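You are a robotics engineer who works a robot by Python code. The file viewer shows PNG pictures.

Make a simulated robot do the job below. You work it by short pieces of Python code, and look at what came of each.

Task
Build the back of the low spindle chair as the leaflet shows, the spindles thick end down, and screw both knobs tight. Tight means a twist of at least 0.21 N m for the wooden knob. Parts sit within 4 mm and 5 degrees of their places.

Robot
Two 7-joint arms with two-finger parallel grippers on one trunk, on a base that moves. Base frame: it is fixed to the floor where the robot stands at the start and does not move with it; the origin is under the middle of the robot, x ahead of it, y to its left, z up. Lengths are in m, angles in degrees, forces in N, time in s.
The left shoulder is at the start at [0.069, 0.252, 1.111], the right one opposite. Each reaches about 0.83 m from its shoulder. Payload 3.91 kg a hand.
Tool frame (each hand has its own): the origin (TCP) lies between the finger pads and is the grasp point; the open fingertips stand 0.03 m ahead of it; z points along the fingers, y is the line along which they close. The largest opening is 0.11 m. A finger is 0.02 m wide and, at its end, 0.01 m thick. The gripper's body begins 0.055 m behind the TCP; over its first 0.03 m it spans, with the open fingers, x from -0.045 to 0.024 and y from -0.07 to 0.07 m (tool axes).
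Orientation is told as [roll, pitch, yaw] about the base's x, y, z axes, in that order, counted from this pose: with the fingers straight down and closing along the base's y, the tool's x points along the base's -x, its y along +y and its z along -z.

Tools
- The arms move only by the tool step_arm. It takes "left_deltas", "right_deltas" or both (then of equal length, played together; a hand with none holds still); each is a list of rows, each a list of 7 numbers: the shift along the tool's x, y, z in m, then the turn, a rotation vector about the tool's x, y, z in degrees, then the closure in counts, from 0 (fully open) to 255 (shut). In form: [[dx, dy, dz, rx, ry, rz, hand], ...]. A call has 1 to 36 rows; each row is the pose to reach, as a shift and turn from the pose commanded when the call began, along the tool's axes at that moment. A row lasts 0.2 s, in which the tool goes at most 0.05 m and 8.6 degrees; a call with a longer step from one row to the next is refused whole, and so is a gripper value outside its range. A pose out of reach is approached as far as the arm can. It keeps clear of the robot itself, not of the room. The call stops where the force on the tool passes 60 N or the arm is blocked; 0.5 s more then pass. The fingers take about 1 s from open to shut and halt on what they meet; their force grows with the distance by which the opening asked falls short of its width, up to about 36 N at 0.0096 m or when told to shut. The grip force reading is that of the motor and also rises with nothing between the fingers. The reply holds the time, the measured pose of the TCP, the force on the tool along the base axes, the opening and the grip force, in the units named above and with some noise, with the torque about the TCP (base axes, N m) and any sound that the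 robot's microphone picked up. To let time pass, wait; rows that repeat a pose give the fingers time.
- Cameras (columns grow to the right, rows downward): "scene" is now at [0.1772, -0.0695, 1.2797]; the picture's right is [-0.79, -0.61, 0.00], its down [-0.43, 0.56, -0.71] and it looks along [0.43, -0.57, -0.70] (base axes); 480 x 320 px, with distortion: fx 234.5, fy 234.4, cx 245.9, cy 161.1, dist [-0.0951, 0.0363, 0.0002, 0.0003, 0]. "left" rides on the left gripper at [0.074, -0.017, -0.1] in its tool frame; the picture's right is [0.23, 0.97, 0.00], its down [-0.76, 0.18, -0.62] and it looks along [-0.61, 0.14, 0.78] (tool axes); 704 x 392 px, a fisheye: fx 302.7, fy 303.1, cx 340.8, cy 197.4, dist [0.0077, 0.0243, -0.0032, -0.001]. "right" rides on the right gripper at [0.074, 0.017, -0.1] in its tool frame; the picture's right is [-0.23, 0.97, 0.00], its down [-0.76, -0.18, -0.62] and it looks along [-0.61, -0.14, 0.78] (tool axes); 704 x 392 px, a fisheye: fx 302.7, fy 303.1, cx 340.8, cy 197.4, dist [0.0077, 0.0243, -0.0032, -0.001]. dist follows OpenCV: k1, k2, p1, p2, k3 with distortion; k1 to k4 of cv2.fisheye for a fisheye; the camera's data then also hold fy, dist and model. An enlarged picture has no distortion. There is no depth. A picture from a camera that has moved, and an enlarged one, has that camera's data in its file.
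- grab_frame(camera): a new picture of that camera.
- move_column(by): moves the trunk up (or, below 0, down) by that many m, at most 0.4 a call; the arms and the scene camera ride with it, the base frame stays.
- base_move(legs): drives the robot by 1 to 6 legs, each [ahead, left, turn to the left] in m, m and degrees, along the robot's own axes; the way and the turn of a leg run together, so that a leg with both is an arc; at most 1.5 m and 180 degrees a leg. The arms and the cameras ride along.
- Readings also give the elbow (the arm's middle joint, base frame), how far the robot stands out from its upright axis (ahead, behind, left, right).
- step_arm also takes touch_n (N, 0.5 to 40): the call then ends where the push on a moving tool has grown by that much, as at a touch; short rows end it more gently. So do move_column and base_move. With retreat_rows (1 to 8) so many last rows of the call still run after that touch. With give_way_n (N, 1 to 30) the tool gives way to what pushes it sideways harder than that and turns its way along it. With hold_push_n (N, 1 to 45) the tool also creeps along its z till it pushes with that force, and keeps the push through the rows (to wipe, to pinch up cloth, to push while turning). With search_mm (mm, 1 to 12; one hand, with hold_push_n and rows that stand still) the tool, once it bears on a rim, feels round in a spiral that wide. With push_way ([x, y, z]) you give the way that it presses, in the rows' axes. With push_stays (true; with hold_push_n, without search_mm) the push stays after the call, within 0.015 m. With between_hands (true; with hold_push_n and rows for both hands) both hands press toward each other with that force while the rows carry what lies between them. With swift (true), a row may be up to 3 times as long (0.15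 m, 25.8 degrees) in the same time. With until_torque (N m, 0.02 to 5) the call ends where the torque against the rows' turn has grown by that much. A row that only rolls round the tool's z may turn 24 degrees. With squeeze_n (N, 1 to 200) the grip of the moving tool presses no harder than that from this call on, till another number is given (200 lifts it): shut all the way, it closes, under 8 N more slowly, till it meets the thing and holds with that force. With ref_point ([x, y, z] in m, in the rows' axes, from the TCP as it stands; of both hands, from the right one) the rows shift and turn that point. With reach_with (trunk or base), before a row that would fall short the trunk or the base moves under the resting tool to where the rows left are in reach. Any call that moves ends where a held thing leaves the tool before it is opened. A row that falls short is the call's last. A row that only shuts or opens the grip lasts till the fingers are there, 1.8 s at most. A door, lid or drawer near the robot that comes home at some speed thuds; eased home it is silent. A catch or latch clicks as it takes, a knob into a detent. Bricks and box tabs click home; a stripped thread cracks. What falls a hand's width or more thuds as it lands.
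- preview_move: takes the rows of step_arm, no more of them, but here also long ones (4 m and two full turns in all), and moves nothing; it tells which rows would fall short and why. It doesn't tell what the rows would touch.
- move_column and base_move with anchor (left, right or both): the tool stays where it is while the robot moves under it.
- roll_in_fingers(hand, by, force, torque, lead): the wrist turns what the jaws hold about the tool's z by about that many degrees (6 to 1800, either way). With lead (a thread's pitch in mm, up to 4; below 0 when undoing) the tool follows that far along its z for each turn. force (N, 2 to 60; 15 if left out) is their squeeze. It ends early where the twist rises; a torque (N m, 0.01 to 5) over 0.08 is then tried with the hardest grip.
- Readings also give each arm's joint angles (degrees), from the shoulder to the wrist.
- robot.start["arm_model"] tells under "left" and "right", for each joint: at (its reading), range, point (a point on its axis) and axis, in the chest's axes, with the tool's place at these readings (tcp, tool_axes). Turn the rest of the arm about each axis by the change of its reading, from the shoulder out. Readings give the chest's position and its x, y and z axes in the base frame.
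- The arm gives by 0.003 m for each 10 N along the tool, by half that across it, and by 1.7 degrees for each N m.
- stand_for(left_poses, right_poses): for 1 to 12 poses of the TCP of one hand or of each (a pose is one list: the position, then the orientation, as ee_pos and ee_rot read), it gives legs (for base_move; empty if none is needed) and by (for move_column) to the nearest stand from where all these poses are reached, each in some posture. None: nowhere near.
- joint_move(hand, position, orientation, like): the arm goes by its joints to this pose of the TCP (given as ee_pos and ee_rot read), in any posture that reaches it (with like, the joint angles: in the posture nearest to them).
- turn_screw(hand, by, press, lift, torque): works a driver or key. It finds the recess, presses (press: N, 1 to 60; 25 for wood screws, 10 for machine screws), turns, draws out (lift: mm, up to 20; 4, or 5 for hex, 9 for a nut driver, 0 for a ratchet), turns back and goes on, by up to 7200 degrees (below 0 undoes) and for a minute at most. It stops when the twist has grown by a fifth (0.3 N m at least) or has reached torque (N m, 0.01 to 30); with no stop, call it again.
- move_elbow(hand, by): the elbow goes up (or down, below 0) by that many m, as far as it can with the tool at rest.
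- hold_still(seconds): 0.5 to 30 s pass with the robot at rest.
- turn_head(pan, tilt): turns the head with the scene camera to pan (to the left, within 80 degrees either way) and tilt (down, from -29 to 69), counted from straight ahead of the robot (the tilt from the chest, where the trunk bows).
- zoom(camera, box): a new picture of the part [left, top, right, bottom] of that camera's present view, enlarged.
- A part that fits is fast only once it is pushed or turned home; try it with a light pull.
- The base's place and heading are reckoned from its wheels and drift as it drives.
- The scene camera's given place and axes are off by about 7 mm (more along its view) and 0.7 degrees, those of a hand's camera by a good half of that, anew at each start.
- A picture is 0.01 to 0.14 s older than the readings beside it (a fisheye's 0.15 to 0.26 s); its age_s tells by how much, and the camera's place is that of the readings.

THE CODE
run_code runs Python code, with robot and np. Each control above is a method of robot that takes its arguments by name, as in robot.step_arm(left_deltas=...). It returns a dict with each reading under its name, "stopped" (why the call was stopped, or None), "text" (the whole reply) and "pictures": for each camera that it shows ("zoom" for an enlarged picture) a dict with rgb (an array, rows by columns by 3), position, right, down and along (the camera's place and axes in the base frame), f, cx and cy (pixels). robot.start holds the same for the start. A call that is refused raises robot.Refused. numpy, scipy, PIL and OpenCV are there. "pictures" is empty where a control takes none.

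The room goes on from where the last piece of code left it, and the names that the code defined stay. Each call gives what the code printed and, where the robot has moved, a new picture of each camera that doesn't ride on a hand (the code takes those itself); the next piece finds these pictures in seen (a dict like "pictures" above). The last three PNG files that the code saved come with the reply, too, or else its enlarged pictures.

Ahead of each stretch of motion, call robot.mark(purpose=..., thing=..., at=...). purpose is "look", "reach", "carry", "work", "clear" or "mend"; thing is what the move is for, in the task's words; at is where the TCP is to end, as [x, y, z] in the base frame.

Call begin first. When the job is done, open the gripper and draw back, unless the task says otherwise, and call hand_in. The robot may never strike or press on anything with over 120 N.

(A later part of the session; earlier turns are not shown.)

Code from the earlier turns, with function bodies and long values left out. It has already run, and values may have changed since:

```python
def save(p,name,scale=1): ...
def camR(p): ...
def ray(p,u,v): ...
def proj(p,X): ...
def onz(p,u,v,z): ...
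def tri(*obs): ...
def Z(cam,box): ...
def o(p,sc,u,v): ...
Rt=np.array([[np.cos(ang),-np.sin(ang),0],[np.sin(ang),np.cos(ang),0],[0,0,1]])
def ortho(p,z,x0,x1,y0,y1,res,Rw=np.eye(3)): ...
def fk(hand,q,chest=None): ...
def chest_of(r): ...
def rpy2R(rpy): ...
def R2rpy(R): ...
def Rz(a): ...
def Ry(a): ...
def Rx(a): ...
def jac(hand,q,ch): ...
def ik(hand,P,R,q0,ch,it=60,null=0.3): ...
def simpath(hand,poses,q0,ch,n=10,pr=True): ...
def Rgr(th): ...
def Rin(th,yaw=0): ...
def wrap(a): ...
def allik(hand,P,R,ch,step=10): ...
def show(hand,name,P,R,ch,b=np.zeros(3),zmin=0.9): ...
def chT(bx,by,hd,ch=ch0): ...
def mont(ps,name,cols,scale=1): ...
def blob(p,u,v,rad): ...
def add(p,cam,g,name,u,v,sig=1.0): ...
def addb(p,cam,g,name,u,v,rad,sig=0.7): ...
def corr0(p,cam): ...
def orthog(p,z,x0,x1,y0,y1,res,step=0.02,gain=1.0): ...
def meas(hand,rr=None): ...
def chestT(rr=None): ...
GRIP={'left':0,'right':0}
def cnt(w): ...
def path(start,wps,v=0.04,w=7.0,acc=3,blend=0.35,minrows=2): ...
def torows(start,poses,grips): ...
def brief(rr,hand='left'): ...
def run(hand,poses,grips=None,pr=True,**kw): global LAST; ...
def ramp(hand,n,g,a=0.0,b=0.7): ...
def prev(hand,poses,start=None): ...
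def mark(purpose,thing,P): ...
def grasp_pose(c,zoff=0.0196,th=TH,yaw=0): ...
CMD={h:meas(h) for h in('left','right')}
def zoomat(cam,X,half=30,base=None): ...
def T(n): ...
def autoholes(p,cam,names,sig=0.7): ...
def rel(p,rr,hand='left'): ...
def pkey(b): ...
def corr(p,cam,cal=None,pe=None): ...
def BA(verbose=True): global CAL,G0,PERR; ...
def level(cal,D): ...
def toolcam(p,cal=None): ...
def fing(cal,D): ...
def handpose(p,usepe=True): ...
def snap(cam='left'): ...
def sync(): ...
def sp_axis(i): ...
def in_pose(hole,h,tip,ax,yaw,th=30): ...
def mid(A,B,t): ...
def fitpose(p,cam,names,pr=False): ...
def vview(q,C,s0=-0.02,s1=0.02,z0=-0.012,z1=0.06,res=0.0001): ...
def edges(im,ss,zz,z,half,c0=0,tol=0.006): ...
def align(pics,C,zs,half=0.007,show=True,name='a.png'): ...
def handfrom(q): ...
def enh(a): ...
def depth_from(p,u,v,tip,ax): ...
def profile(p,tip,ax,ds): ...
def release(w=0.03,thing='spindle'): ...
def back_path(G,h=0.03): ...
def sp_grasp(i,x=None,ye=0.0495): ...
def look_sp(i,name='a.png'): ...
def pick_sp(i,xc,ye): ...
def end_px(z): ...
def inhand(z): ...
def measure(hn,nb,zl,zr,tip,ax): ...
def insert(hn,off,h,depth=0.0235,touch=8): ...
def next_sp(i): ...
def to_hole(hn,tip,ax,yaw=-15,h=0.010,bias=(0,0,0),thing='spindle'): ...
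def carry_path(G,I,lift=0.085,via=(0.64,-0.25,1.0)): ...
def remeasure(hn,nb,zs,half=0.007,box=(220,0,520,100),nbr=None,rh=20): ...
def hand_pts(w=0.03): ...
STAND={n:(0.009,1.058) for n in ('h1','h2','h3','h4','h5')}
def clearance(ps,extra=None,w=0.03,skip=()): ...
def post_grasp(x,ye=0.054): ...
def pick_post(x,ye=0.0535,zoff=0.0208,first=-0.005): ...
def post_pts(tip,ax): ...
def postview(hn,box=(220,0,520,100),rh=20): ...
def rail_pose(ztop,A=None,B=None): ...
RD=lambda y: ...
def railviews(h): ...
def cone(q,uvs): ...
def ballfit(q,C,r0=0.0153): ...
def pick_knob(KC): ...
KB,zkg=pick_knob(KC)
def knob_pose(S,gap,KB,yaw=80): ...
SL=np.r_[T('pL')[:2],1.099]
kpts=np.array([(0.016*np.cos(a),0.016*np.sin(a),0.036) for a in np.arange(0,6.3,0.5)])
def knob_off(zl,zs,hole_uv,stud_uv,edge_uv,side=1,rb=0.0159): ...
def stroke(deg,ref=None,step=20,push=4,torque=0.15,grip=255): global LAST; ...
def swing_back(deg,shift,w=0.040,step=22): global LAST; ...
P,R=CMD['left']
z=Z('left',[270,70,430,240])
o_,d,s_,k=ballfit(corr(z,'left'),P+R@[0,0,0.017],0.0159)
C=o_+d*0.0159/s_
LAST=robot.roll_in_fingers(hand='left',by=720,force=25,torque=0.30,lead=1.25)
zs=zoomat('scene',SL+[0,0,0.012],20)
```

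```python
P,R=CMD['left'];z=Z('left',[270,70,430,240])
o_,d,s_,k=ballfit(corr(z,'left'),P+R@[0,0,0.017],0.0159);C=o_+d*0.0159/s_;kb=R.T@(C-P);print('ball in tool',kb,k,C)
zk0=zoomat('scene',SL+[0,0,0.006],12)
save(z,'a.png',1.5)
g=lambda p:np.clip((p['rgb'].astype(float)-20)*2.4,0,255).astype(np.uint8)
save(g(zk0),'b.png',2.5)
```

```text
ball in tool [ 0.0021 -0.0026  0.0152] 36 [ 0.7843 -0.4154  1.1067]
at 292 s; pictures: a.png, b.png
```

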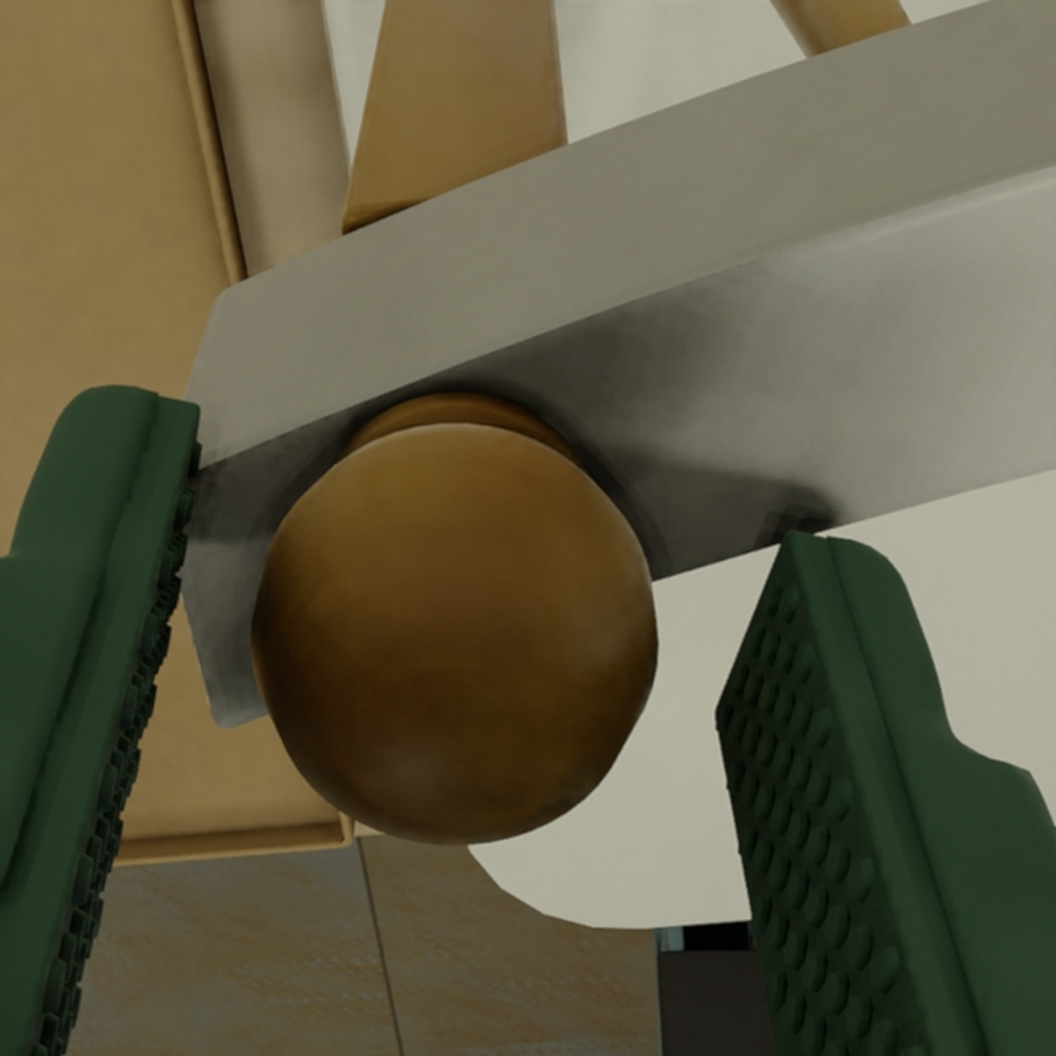

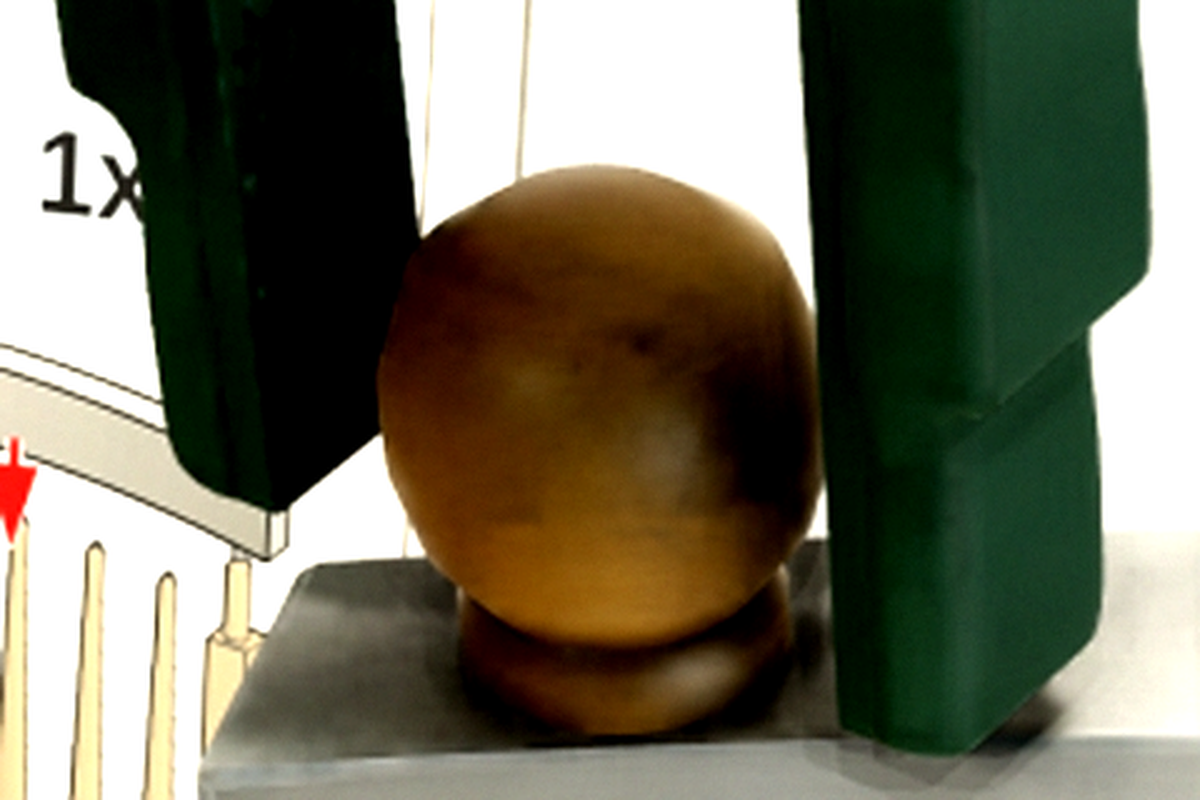

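```python
mark('work','knob',C+[0,0,0.017])
LAST=robot.move_elbow(hand='left',by=0.07);brief(LAST)
p=sync();P,R=CMD['left'];z=Z('left',[270,70,430,240])
o_,d,s_,k=ballfit(corr(z,'left'),P+R@kb,0.0159);C=o_+d*(1.1052-o_[2])/d[2];kb=R.T@(C-P);print('ball in tool',kb,k,C,'r',s_*np.linalg.norm(C-o_))
rows=[[*map(float,np.array([kb[0],kb[1],kb[2]-0.017])*min(1,(i+1)/2)),0,0,0,cnt(0.046)] for i in range(2)]
rows+=[rows[-1][:5]+[-float(a),cnt(0.044)] for a in (12,34,56,78,90)]
rows+=[rows[-1][:6]+[255]]*2
LAST=robot.step_arm(left_deltas=rows,squeeze_n=200);GRIP['left']=255;brief(LAST)
LAST=robot.step_arm(left_deltas=[[0,0,0,0,0,float(a),255] for a in np.arange(2,21,2)],until_torque=0.28);brief(LAST)
```

```text
t=293.6 left P=[ 0.78   -0.4158  1.1232] rpy=[ -0.8   0.1 160.3] F=[0.1 0.6 0. ] T=[-0.01 -0.   -0.04] w=0.0477 gf=0.0 q=[110.0, 39.9, -85.4, 84.2, 93.0, -99.0, -145.3] stopped=None
ball in tool [ 0.0014 -0.0018  0.0169] 34 [ 0.7835 -0.4158  1.1052] r 0.01579921044803594
t=296.1 left P=[ 0.782  -0.4152  1.1215] rpy=[   0.3    1.1 -109.9] F=[0.8 0.  1.4] T=[ 0.01 -0.02  0.15] w=0.0301 gf=36.3 q=[111.6, 39.8, -88.0, 83.7, 94.1, -97.9, -55.9] stopped=None
    left joints allow a turn about the tool's z of: [110.0, -230.0]
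t=299.7 left P=[ 0.7818 -0.4153  1.1215] rpy=[   0.     1.  -129.4] F=[-0.5 -0.5  0.7] T=[0.   0.02 0.16] w=0.0304 gf=36.1 q=[110.8, 39.8, -86.7, 83.8, 93.5, -98.5, -75.6] stopped=None
    left joints allow a turn about the tool's z of: [90.0, -250.0]
at 300 s; pictures: scene, 400_zoom.png
```

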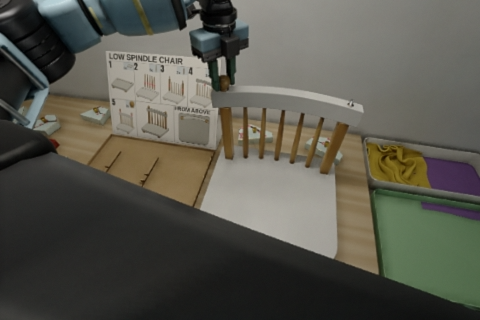

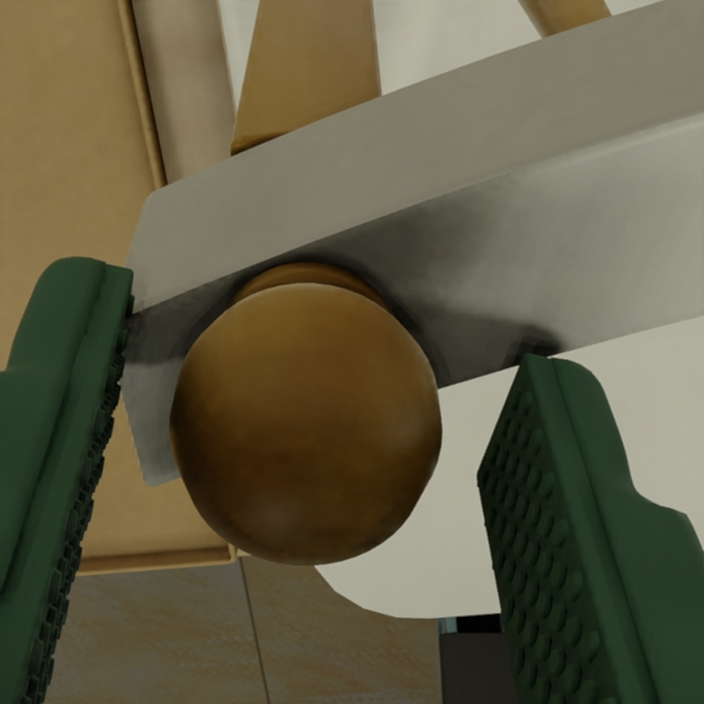

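```python
tz=[]
for i in range(3):
    LAST=robot.hold_still(seconds=0.5);tz.append(LAST['left_ft_torque'][2])
print(tz,LAST['left_ee_rot'])
z=Z('left',[270,70,430,240]);save(z,'a.png',1.5)
zs=zoomat('scene',SL+[0,0,0.012],20);save(zs,'b.png',3)
```

```text
[0.14, 0.16, 0.11] [-0.1, 0.9, -154.7]
at 301 s; pictures: scene, a.png, b.png
```

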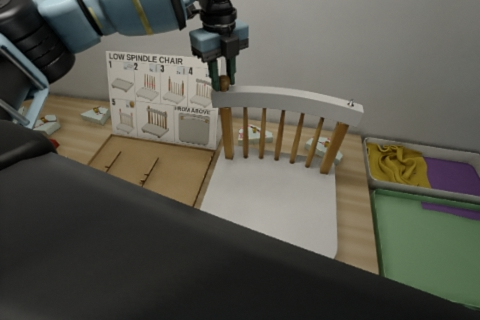

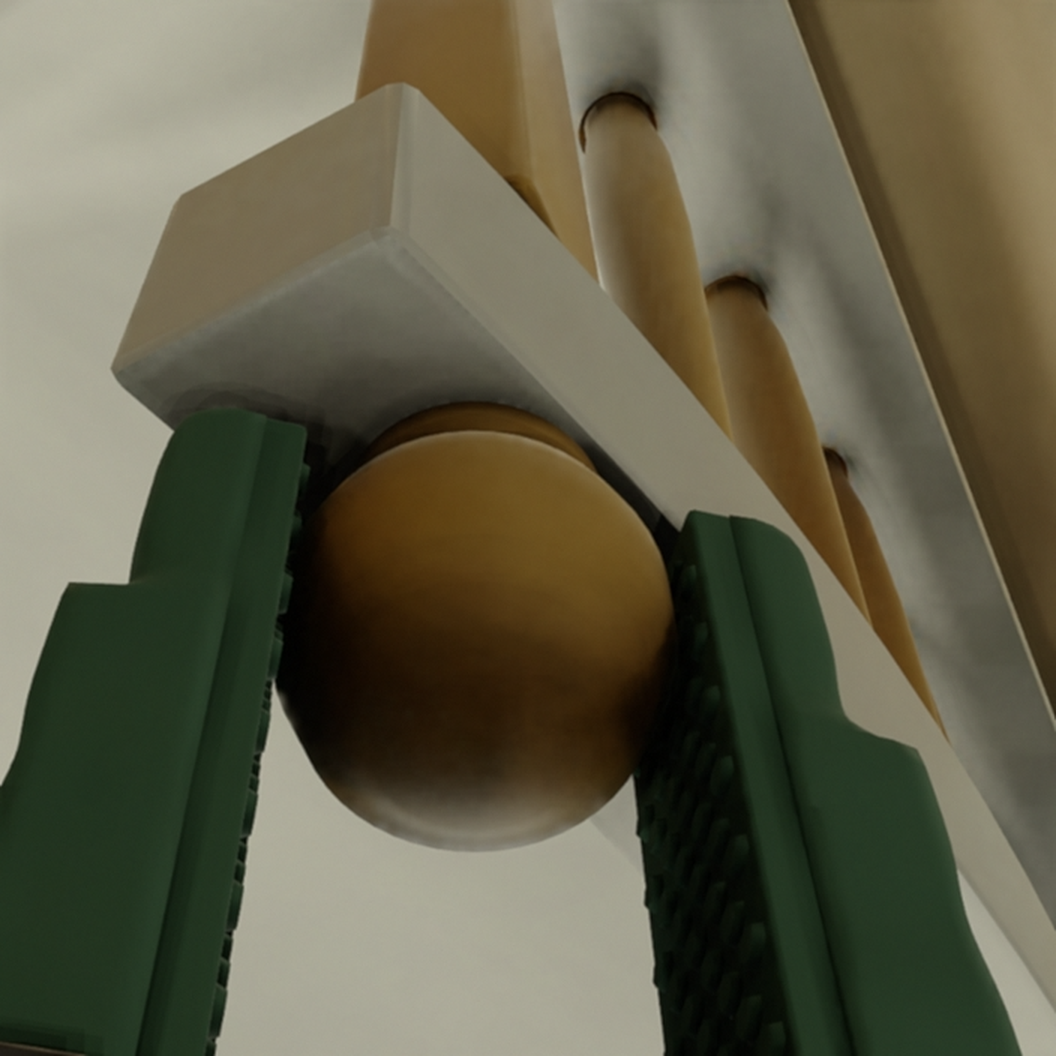

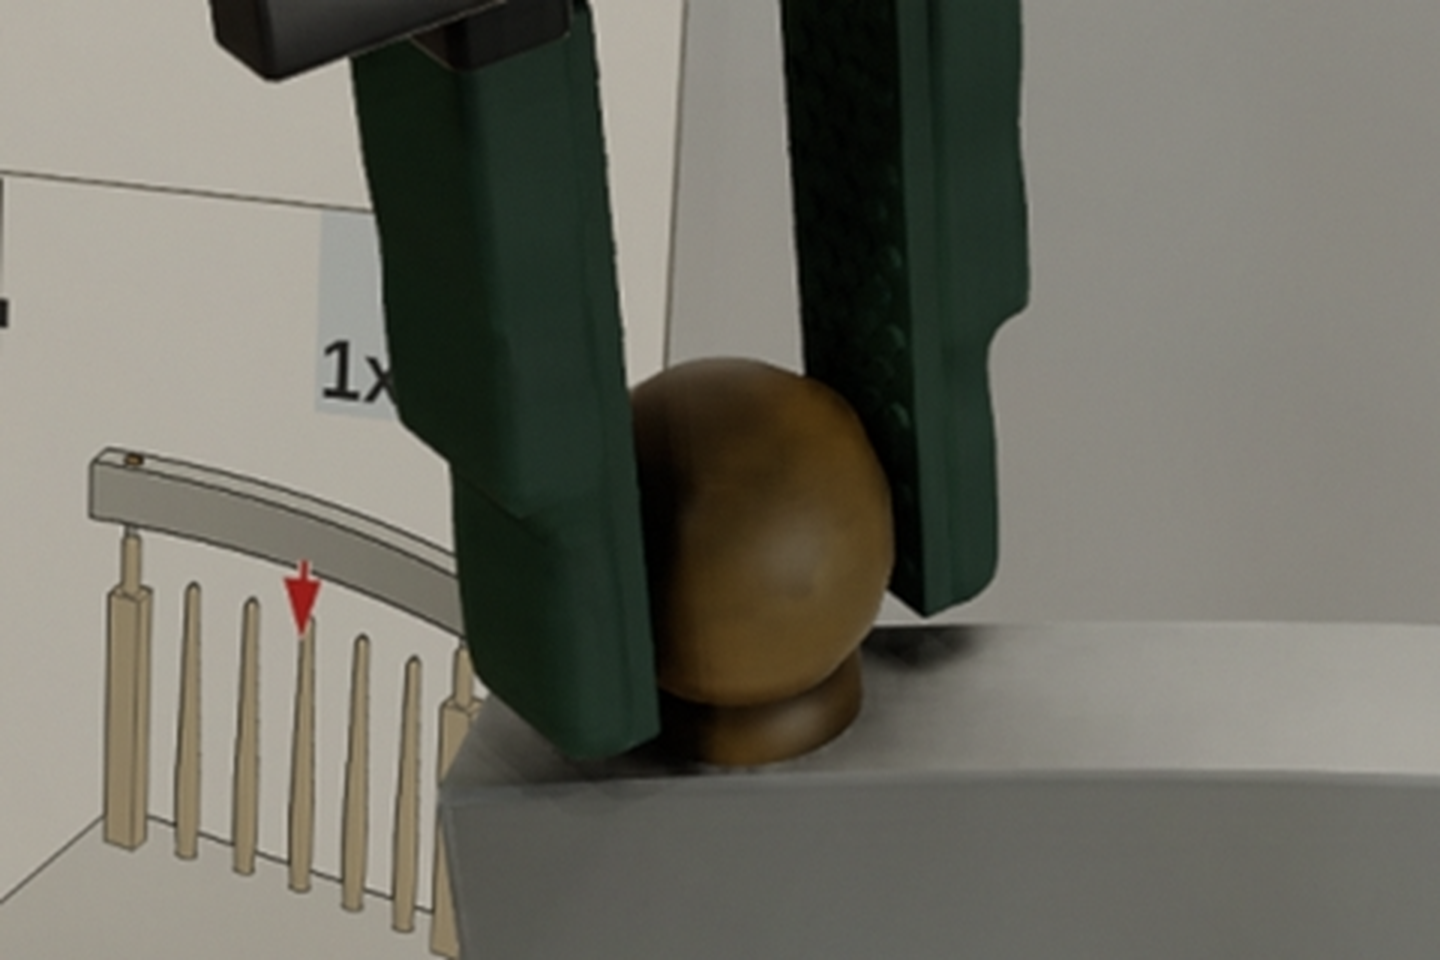

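```python
def tighten_steps(n,da,lim=0.33):
    global LAST
    for i in range(n):
        LAST=robot.step_arm(left_deltas=[[0,0,0,0,0,float(da),255]])
        ex=[l for l in LAST['text'].split('\n') if not l.startswith(('t:','left','right','trunk travel','robot x','stands out','chest ','head pan'))]
        print(LAST['t'],LAST['left_ee_rot'][2],LAST['left_ft_torque'],LAST['left_wrist_force'],LAST['left_gripper_width'],LAST['left_gripper_force'],ex)
        if LAST['left_ft_torque'][2]>lim: break
tighten_steps(7,4)
```

```text
301.8 -158.6 [-0.04, -0.03, 0.12] [1.0, 0.2, 0.5] 0.0305 36.5 []
302.4 -162.2 [0.0, -0.01, 0.21] [0.7, 1.8, -0.1] 0.0306 36.0 []
302.9 -165.9 [0.04, 0.02, 0.33] [-1.0, 0.6, 0.3] 0.0306 35.7 []
303.4 -170.1 [0.07, 0.06, 0.35] [0.1, 1.9, 0.8] 0.0304 36.6 []
at 303 s; pictures: scene
```

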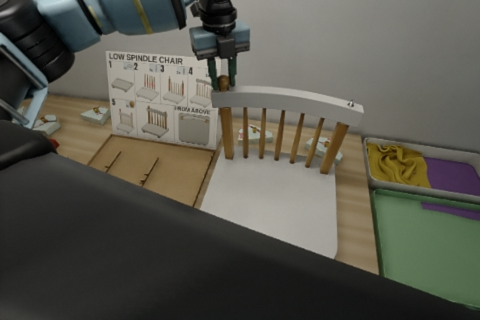

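```python
LAST=robot.hold_still(seconds=0.5);print(LAST['left_ft_torque'])
p=sync();P,R=CMD['left'];mark('clear','knob',P+[0,0,0.06])
rr=run('left',[(P,R)],[cnt(0.046)]);p=sync();P,R=CMD['left'];print(R2rpy(R))
STAND['pL']=(0.0177,1.122)
K1=np.array([0.5735,-0.2538,0.821]);y0=R2rpy(R)[2]
ps=path(CMD['left'],[(P+[0,0,0.065],RD(y0+8)),((0.70,-0.33,1.17),RD(-85)),((0.64,-0.27,1.06),RD(-20)),((0.60,-0.255,0.96),RD(35)),(K1+[0,0,0.09],RD(60)),(K1+[0,0,0.05],RD(60))],v=0.04,w=8.2,blend=0.45);ps+=[ps[-1]]*2
print(len(ps),clearance(ps,w=0.046));prev('left',ps)
```

```text
[0.06, 0.04, 0.35]
t=304.6 left P=[ 0.7815 -0.4155  1.1221] rpy=[  -0.3    0.9 -145.8] F=[-0.   0.3  0.2] T=[ 0.01 -0.03 -0.03] w=0.0455 gf=0.0 q=[111.3, 39.9, -87.4, 84.0, 93.9, -98.1, -91.6] stopped=None
    left joints allow a turn about the tool's z of: [80.0, -260.0]
[  -0.3604    1.03   -145.7013]
31 [ 15  17  33  31  28  27  36  50  60  67  77  89 103 109 109 109 106 101  98  97  99 103 109 119 131 141 148 149 149 149 149]
left hand would fall short: row 24, 25, 26, 27, 28, 29, 30, 31 (row 24: joint 3, 7 at its end (1 is at the shoulder); short by 0.004 m and 94.0 degrees; another posture of the arm reaches the last pose; with reach_with the robot looks for a place from which the rows are in reach)
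at 305 s; pictures: scene
```

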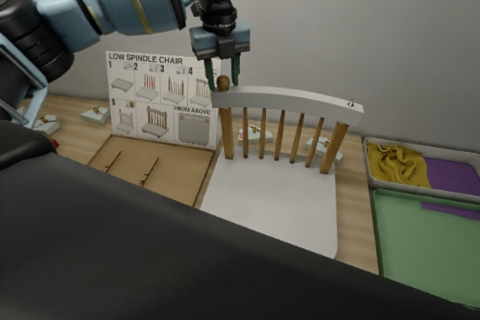

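```python
P,R=CMD['left']
ps=path(CMD['left'],[(P+[0,0,0.07],RD(y0+8)),((0.70,-0.33,1.17),RD(-100)),((0.63,-0.27,1.03),RD(-50)),(K1+[0.003,0,0.10],RD(-10)),(K1+[0,0,0.05],RD(-10))],v=0.04,w=8.0,blend=0.45);ps+=[ps[-1]]*2
print(len(ps),clearance(ps,w=0.046))
pv=robot.preview_move(left_deltas=torows(CMD['left'],ps,[GRIP['left']]*len(ps)));print(pv['text'])
if 'every row' in pv['text']:
    mark('reach','knob',K1)
    rr=run('left',ps);p=sync();print(CMD['left'][0],R2rpy(CMD['left'][1]))
    zk=Z('left',[250,20,470,240]);save(zk,'a.png',1.5)
    o_,d,s_,k=ballfit(corr(zk,'left'),T('k1'),0.0158);L=(0.8041-o_[2])/d[2];KC=o_+d*L;print(KC,'r',L*s_,k)
    zM=zoomat('scene',T('h3')+[0,0,0.16],65);save(zM,'b.png',3)
```

```text
23 [ 15  17  36  34  29  36  53  60  70  80  84  91 105 122 136 147 154 157 158 160 161 161 161]
every row is in reach
t=309.2 left P=[ 0.571  -0.2536  0.8714] rpy=[ -0.1   0.4 -10.3] F=[-0.7  0.8 -0.1] T=[ 0.01  0.03 -0.03] w=0.0455 gf=0.1 q=[87.6, 79.4, -106.5, 124.8, 67.9, -65.7, 50.0] stopped=None
    left joints allow a turn about the tool's z of: [220.0, -120.0]
[ 0.5712 -0.2538  0.8715] [ -0.2537   0.2977 -10.304 ]
[ 0.5715 -0.2543  0.8041] r 0.01561822673885607 38
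at 309 s; pictures: scene, a.png, b.png
```

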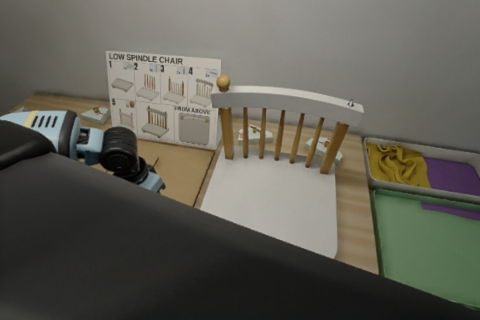

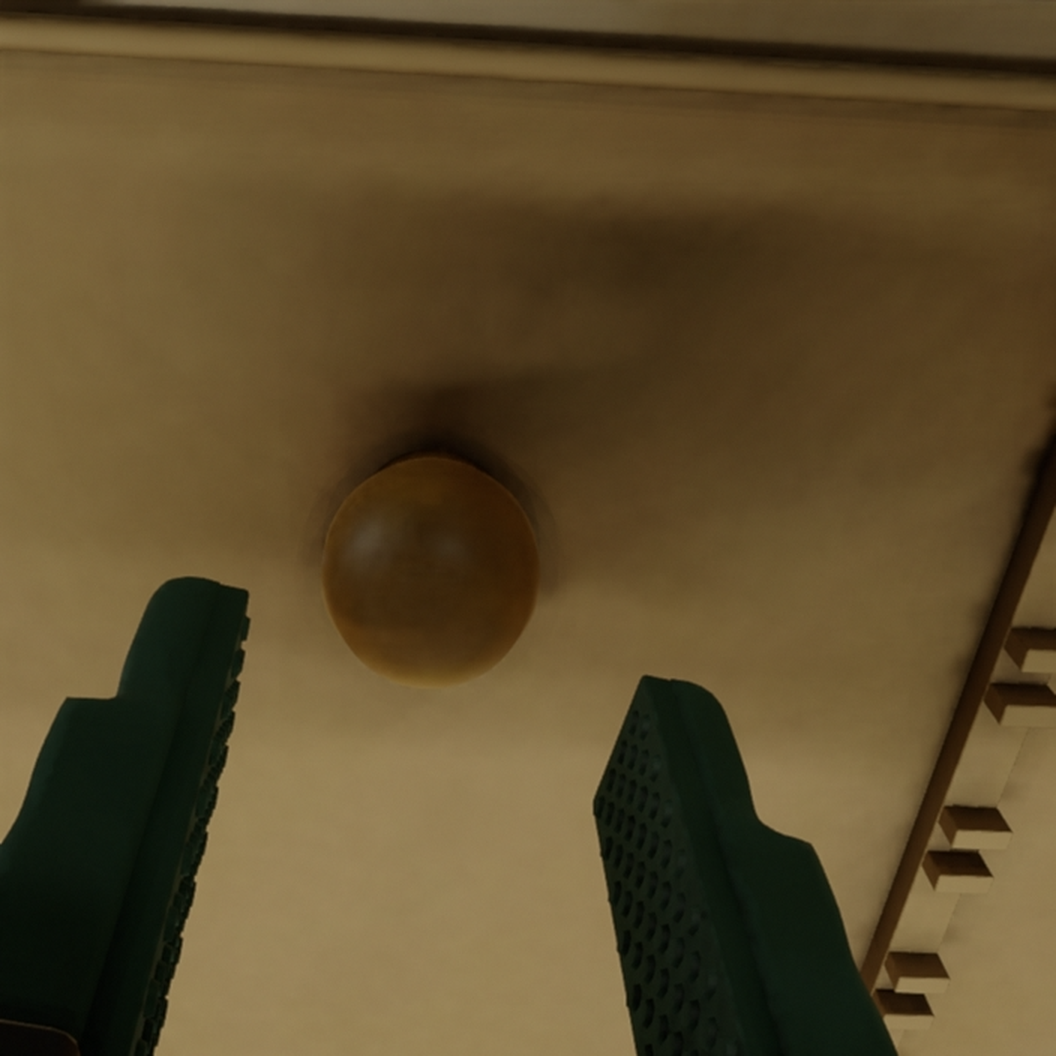

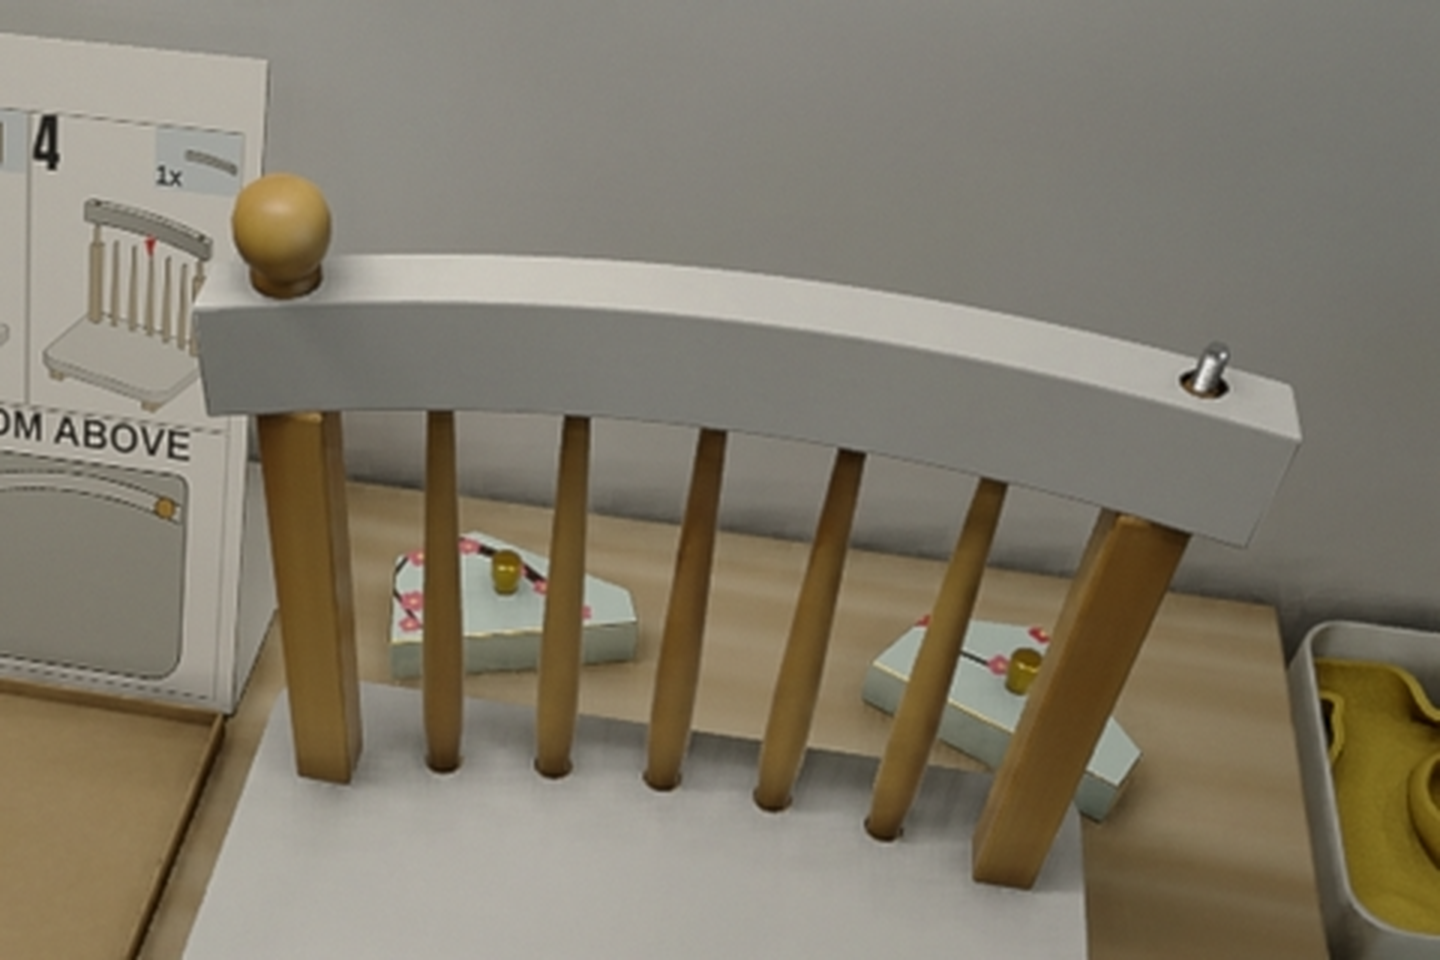

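```python
KB,zkg=pick_knob(KC)
P,R=CMD['left']
ps=path(CMD['left'],[(P+[0.005,0,0.11],RD(0)),((0.66,-0.36,1.12),RD(50)),((0.735,-0.52,1.175),RD(80))],v=0.04,w=7.8,blend=0.45)
print(clearance(ps,kpts,0.031))
pv=robot.preview_move(left_deltas=torows(CMD['left'],ps,[255]*len(ps)));print(pv['text'])
ch=chestT();show('left','kR',(0.784,-0.705,1.15),RD(80),(ch[0]+[0,-0.16,0],ch[1]))
if 'every row' in pv['text']:
    mark('carry','knob',[0.784,-0.705,1.128])
    rr=run('left',ps)
    LAST=robot.base_move(legs=[[0.028,-0.158,0]]);brief(LAST);print(LAST['robot x, y, heading'])
    LAST=robot.hold_still(seconds=0.5);p=sync();print(CMD['left'][0])
    zs=zoomat('scene',T('pR')+[0,0,0.26],22);save(zs,'b.png',3)
    zl=Z('left',[200,20,480,260]);save(zl,'a.png',1.5)
```

```text
t=310.7 left P=[ 0.571  -0.2528  0.8216] rpy=[ -0.1  -0.1 -10.4] F=[-0.9  0.7 -0.2] T=[ 0.02 -0.01  0.  ] w=0.0455 gf=0.0 q=[81.7, 75.2, -108.3, 119.4, 62.3, -59.3, 52.3] stopped=None
    left joints allow a turn about the tool's z of: [230.0, -120.0]
t=311.4 left P=[ 0.5712 -0.2528  0.8217] rpy=[ -0.1  -0.1 -10.4] F=[-0.3 -0.5 -0.7] T=[0.   0.   0.04] w=0.0304 gf=36.1 q=[81.7, 75.2, -108.3, 119.4, 62.3, -59.3, 52.3] stopped=None
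    left joints allow a turn about the tool's z of: [230.0, -120.0]
hand [ 0.5708 -0.2531  0.8223] [ -0.0301  -0.0769 -10.3452] ball in tool [-0.0008 -0.0007  0.0182] r 0.016037195884123504 37
[162 158 151 138 118  95  74  58  56  51  58  49  45  58  61  62]
every row is in reach
kR      n=18 | m28 [ 126   18 -109   69  114  -87  136] el[ 0.59 -0.46  1.34] | m28 [ 126   18 -109   69  -66   87  -44] el[ 0.59 -0.46  1.34]
t=315.0 left P=[ 0.7349 -0.5225  1.1761] rpy=[ 0.  -0.1 80.4] F=[ 0.1 -0.3  0.5] T=[ 0.02 -0.    0.04] w=0.0304 gf=36.0 q=[117.8, 27.6, -87.9, 84.0, 101.5, -99.8, 147.7] stopped=None
    left joints allow a turn about the tool's z of: [320.0, -20.0]
t=317.4 left P=[ 0.7386 -0.6806  1.1769] rpy=[ 0.  -0.1 80.4] F=[-0.6  0.7  0.2] T=[ 0.03 -0.03 -0.04] w=0.0304 gf=35.4 q=[117.8, 27.7, -87.9, 84.1, 101.5, -99.7, 147.7] stopped=None
[-0.1164, -0.7565, -34.4]
[ 0.7389 -0.6818  1.176 ]
at 318 s; pictures: scene, b.png, a.png
```

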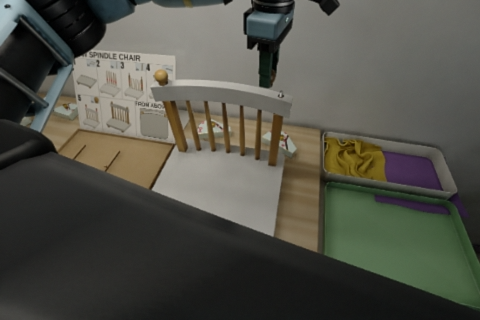

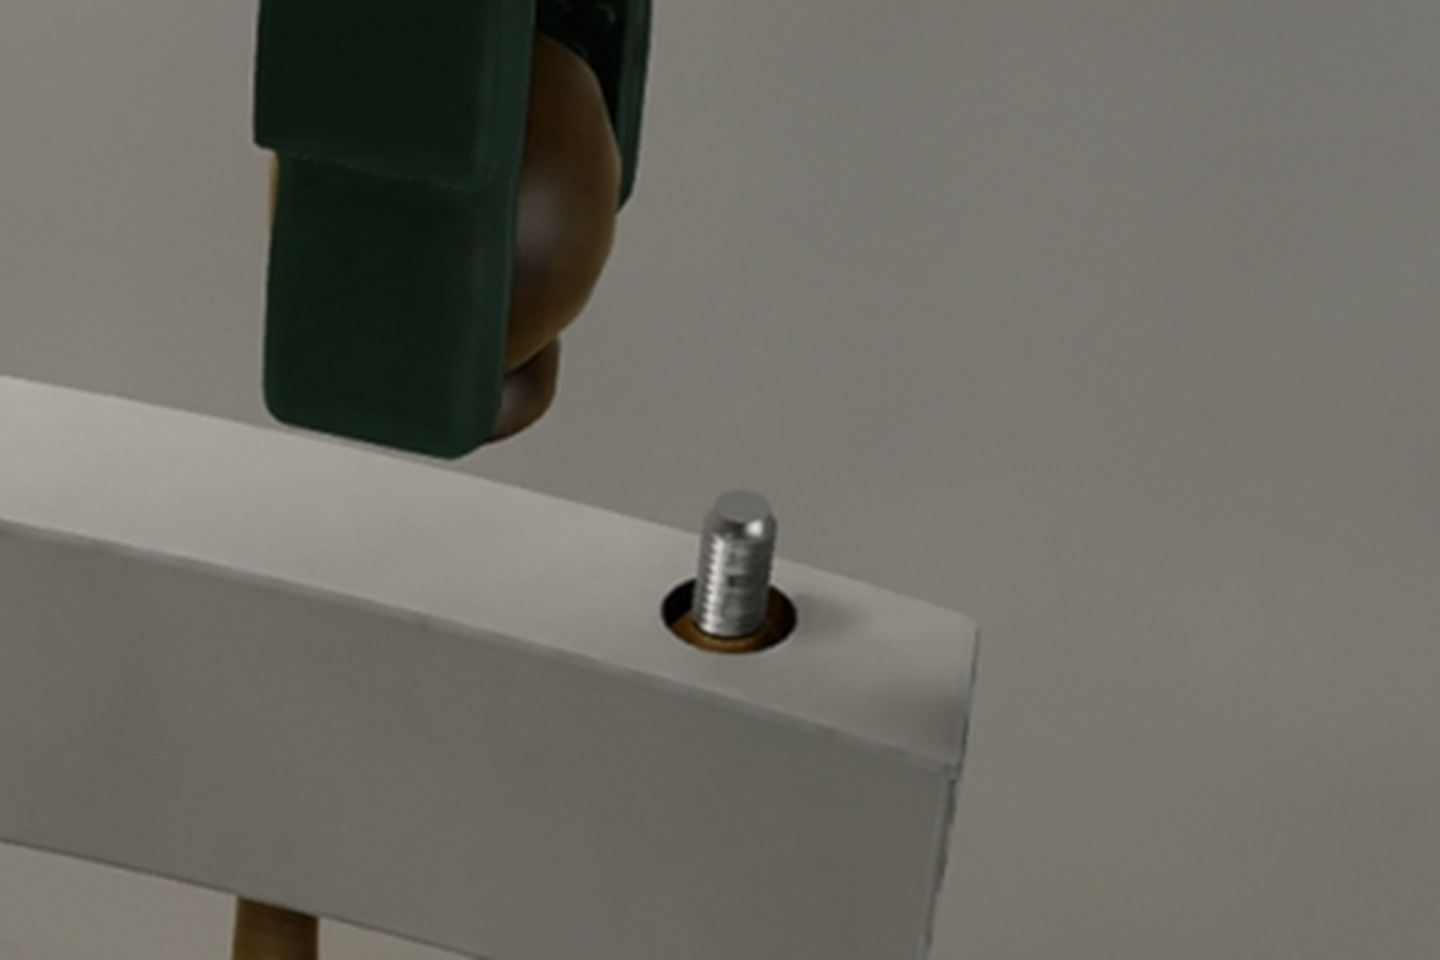

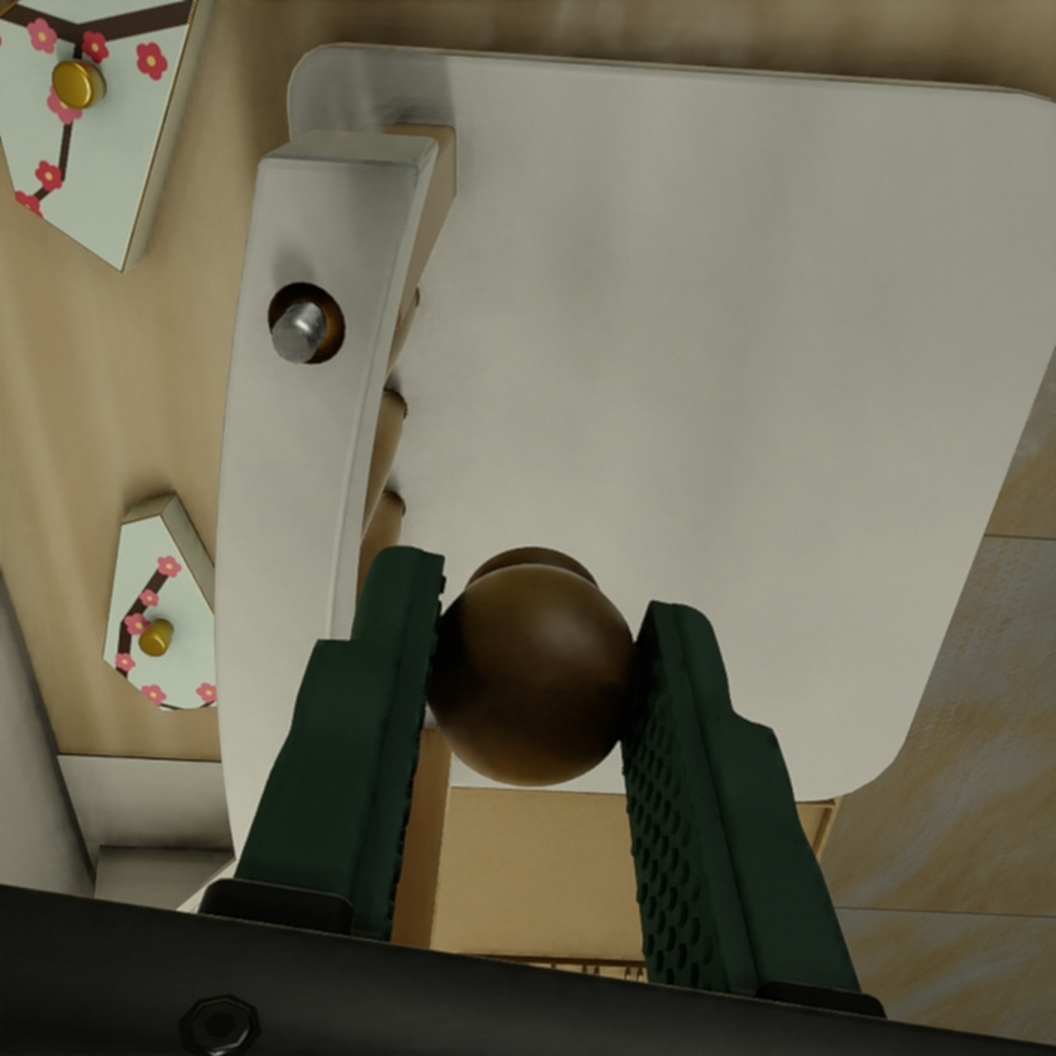

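```python
Hl=Rt.T@onz(corr(zl,'left'),*o(None,1.5,306,323)[1:],1.086);Sl=Rt.T@onz(corr(zl,'left'),*o(None,1.5,293,340)[1:],1.099);Ss=Rt.T@onz(corr(zs,'scene'),*o(None,3,742,507)[1:],1.099);print(Hl,Sl,Ss)
SR=np.r_[(Hl[:2]+Sl[:2])/2,1.099];KP=knob_pose(SR,0.012,KB);P,R=CMD['left']
ps=path(CMD['left'],[(KP[0]+[-0.005,0.003,0.018],KP[1]),KP],v=0.025,blend=0.45,acc=2);ps+=[ps[-1]]*2
rr=run('left',ps);p=sync();P,R=CMD['left'];print('ball',P+R@KB-SR,R2rpy(R))
zl=Z('left',[270,40,430,220]);zs=zoomat('scene',SR+[0,0,0.012],20);save(zl,'a.png',1.5);save(zs,'b.png',3)
```

```text
[ 0.784  -0.7099  1.086 ] [ 0.7838 -0.7104  1.099 ] [ 0.7847 -0.7081  1.099 ]
t=319.2 left P=[ 0.7829 -0.7102  1.1485] rpy=[ 0.  -0.1 80.4] F=[ 0.  -0.5 -1.1] T=[ 0.01 -0.   -0.02] w=0.0304 gf=35.9 q=[114.4, 19.5, -88.9, 69.5, 97.7, -97.8, 140.5] stopped=None
    left joints allow a turn about the tool's z of: [310.0, -30.0]
ball [ 0.0009 -0.0005  0.0308] [-0.0206 -0.19   80.4032]
at 319 s; pictures: scene, a.png, b.png
```

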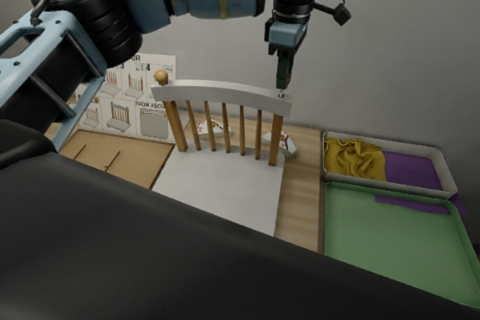

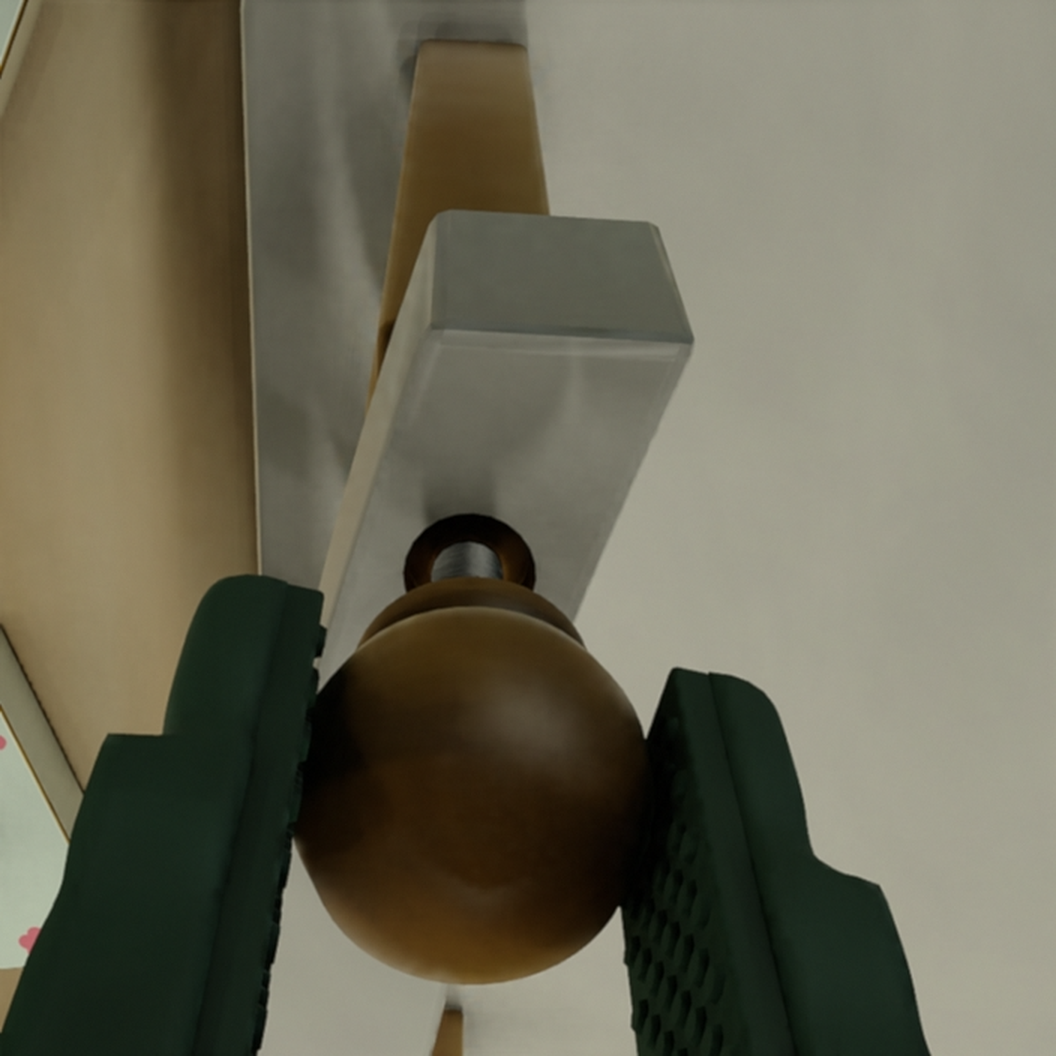

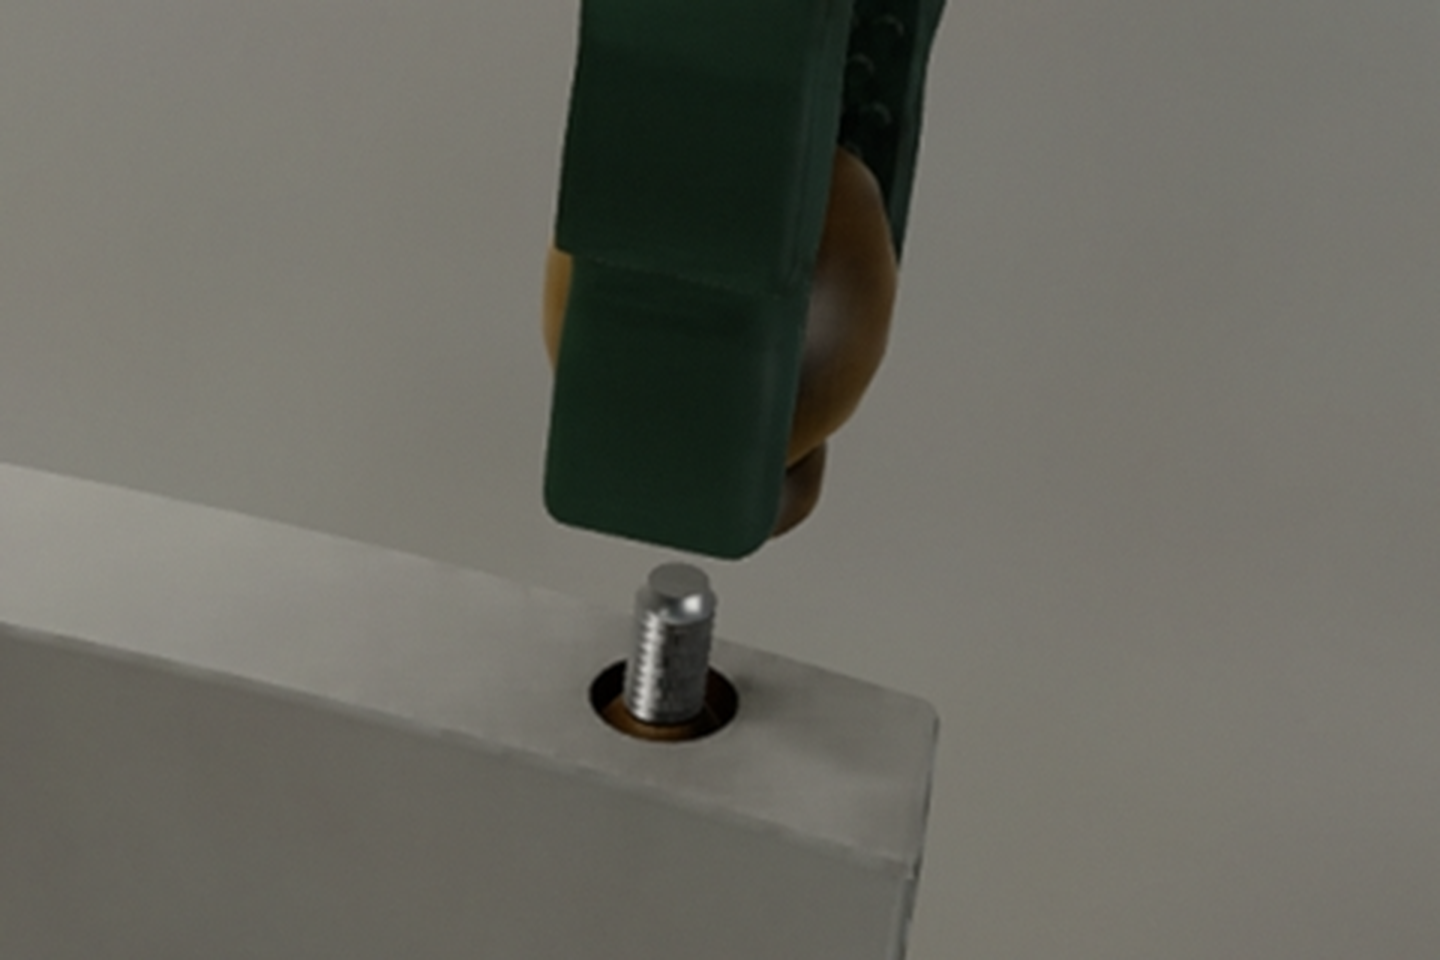

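```python
off,gap=knob_off(zl,zs,o(None,1.5,468.5,574)[1:],o(None,3,680,580)[1:],o(None,3,895,305)[1:]);print(gap)
off2,_=knob_off(zl,zs,o(None,1.5,468.5,574)[1:],o(None,3,680,580)[1:],o(None,3,543,290)[1:],side=-1)
off=(off+off2)/2;assert np.abs(off).max()<0.003
P0,R0_=CMD['left'];P1=P0-np.r_[off,0]
ps=[(P1-[0,0,0.002],R0_),(P1-[0,0,0.005],R0_)]+[(P1-[0,0,d],R0_) for d in np.arange(0.008,0.026,0.0025)]
rr=run('left',ps,touch_n=4);p=sync();P,R=CMD['left'];sunk=1.099-((P+R@KB)[2]-0.019);print(P-P0,'foot below stud top',sunk)
zs=zoomat('scene',SR+[0,0,0.012],20);save(zs,'a.png',2)
if sunk>0.005:
    P0,R0_=CMD['left'];mark('work','knob',P0-[0,0,0.005])
    rr=stroke(290,KB);p=sync();P,R=CMD['left'];print(P+R@KB-(P0+R0_@KB),R2rpy(R))
    zs=zoomat('scene',SR+[0,0,0.012],20);save(zs,'b.png',2)
```

```text
left cam: ball - hole [-0.2 -0.2 43.8]
scene stud [ 0.7848 -0.7083  1.099 ]
scene lateral mm 0.2 at z 1.1297704541033367 e [ 0.0396 -0.9992]
both: off mm [-0.1778 -0.1965] e1 [0.9986 0.0534]
0.011844616344567127
left cam: ball - hole [-0.2 -0.2 43.8]
scene stud [ 0.7848 -0.7083  1.099 ]
scene lateral mm -0.1 at z 1.1280863310310392 e [ 0.0396 -0.9992]
both: off mm [-0.1912  0.0544] e1 [0.9986 0.0534]
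t=321.7 left P=[ 0.7817 -0.7095  1.1286] rpy=[ 0.   0.  80.4] F=[ 0.  -0.3 -0.3] T=[0.01 0.02 0.02] w=0.0304 gf=36.4 q=[112.5, 20.0, -89.2, 70.7, 96.4, -96.2, 141.0] stopped=stopped in row 10 (left hand): the force on the tool changed by as much as was asked; the commanded pose now lies on the row's line, as far along as the tool got
    left joints allow a turn about the tool's z of: [310.0, -30.0] | stopped in row 10 (left hand): the force on the tool changed by as much as was asked; the commanded pose now lies on the row's line, as far along as the tool got
[-0.0009  0.001  -0.0205] foot below stud top 0.008661951196756723
t=325.8 left P=[ 0.7845 -0.7087  1.1265] rpy=[ -0.2  -0.1 149.6] F=[0.1 2.7 5.3] T=[0.06 0.02 0.03] w=0.0304 gf=35.7 q=[105.5, 18.9, -77.2, 69.9, 86.7, -103.3, -150.0] stopped=None
    left joints allow a turn about the tool's z of: [20.0, -320.0]
[ 0.0018  0.0011 -0.0013] [ -0.2449  -0.0805 149.6032]
at 326 s; pictures: scene, a.png, b.png
```

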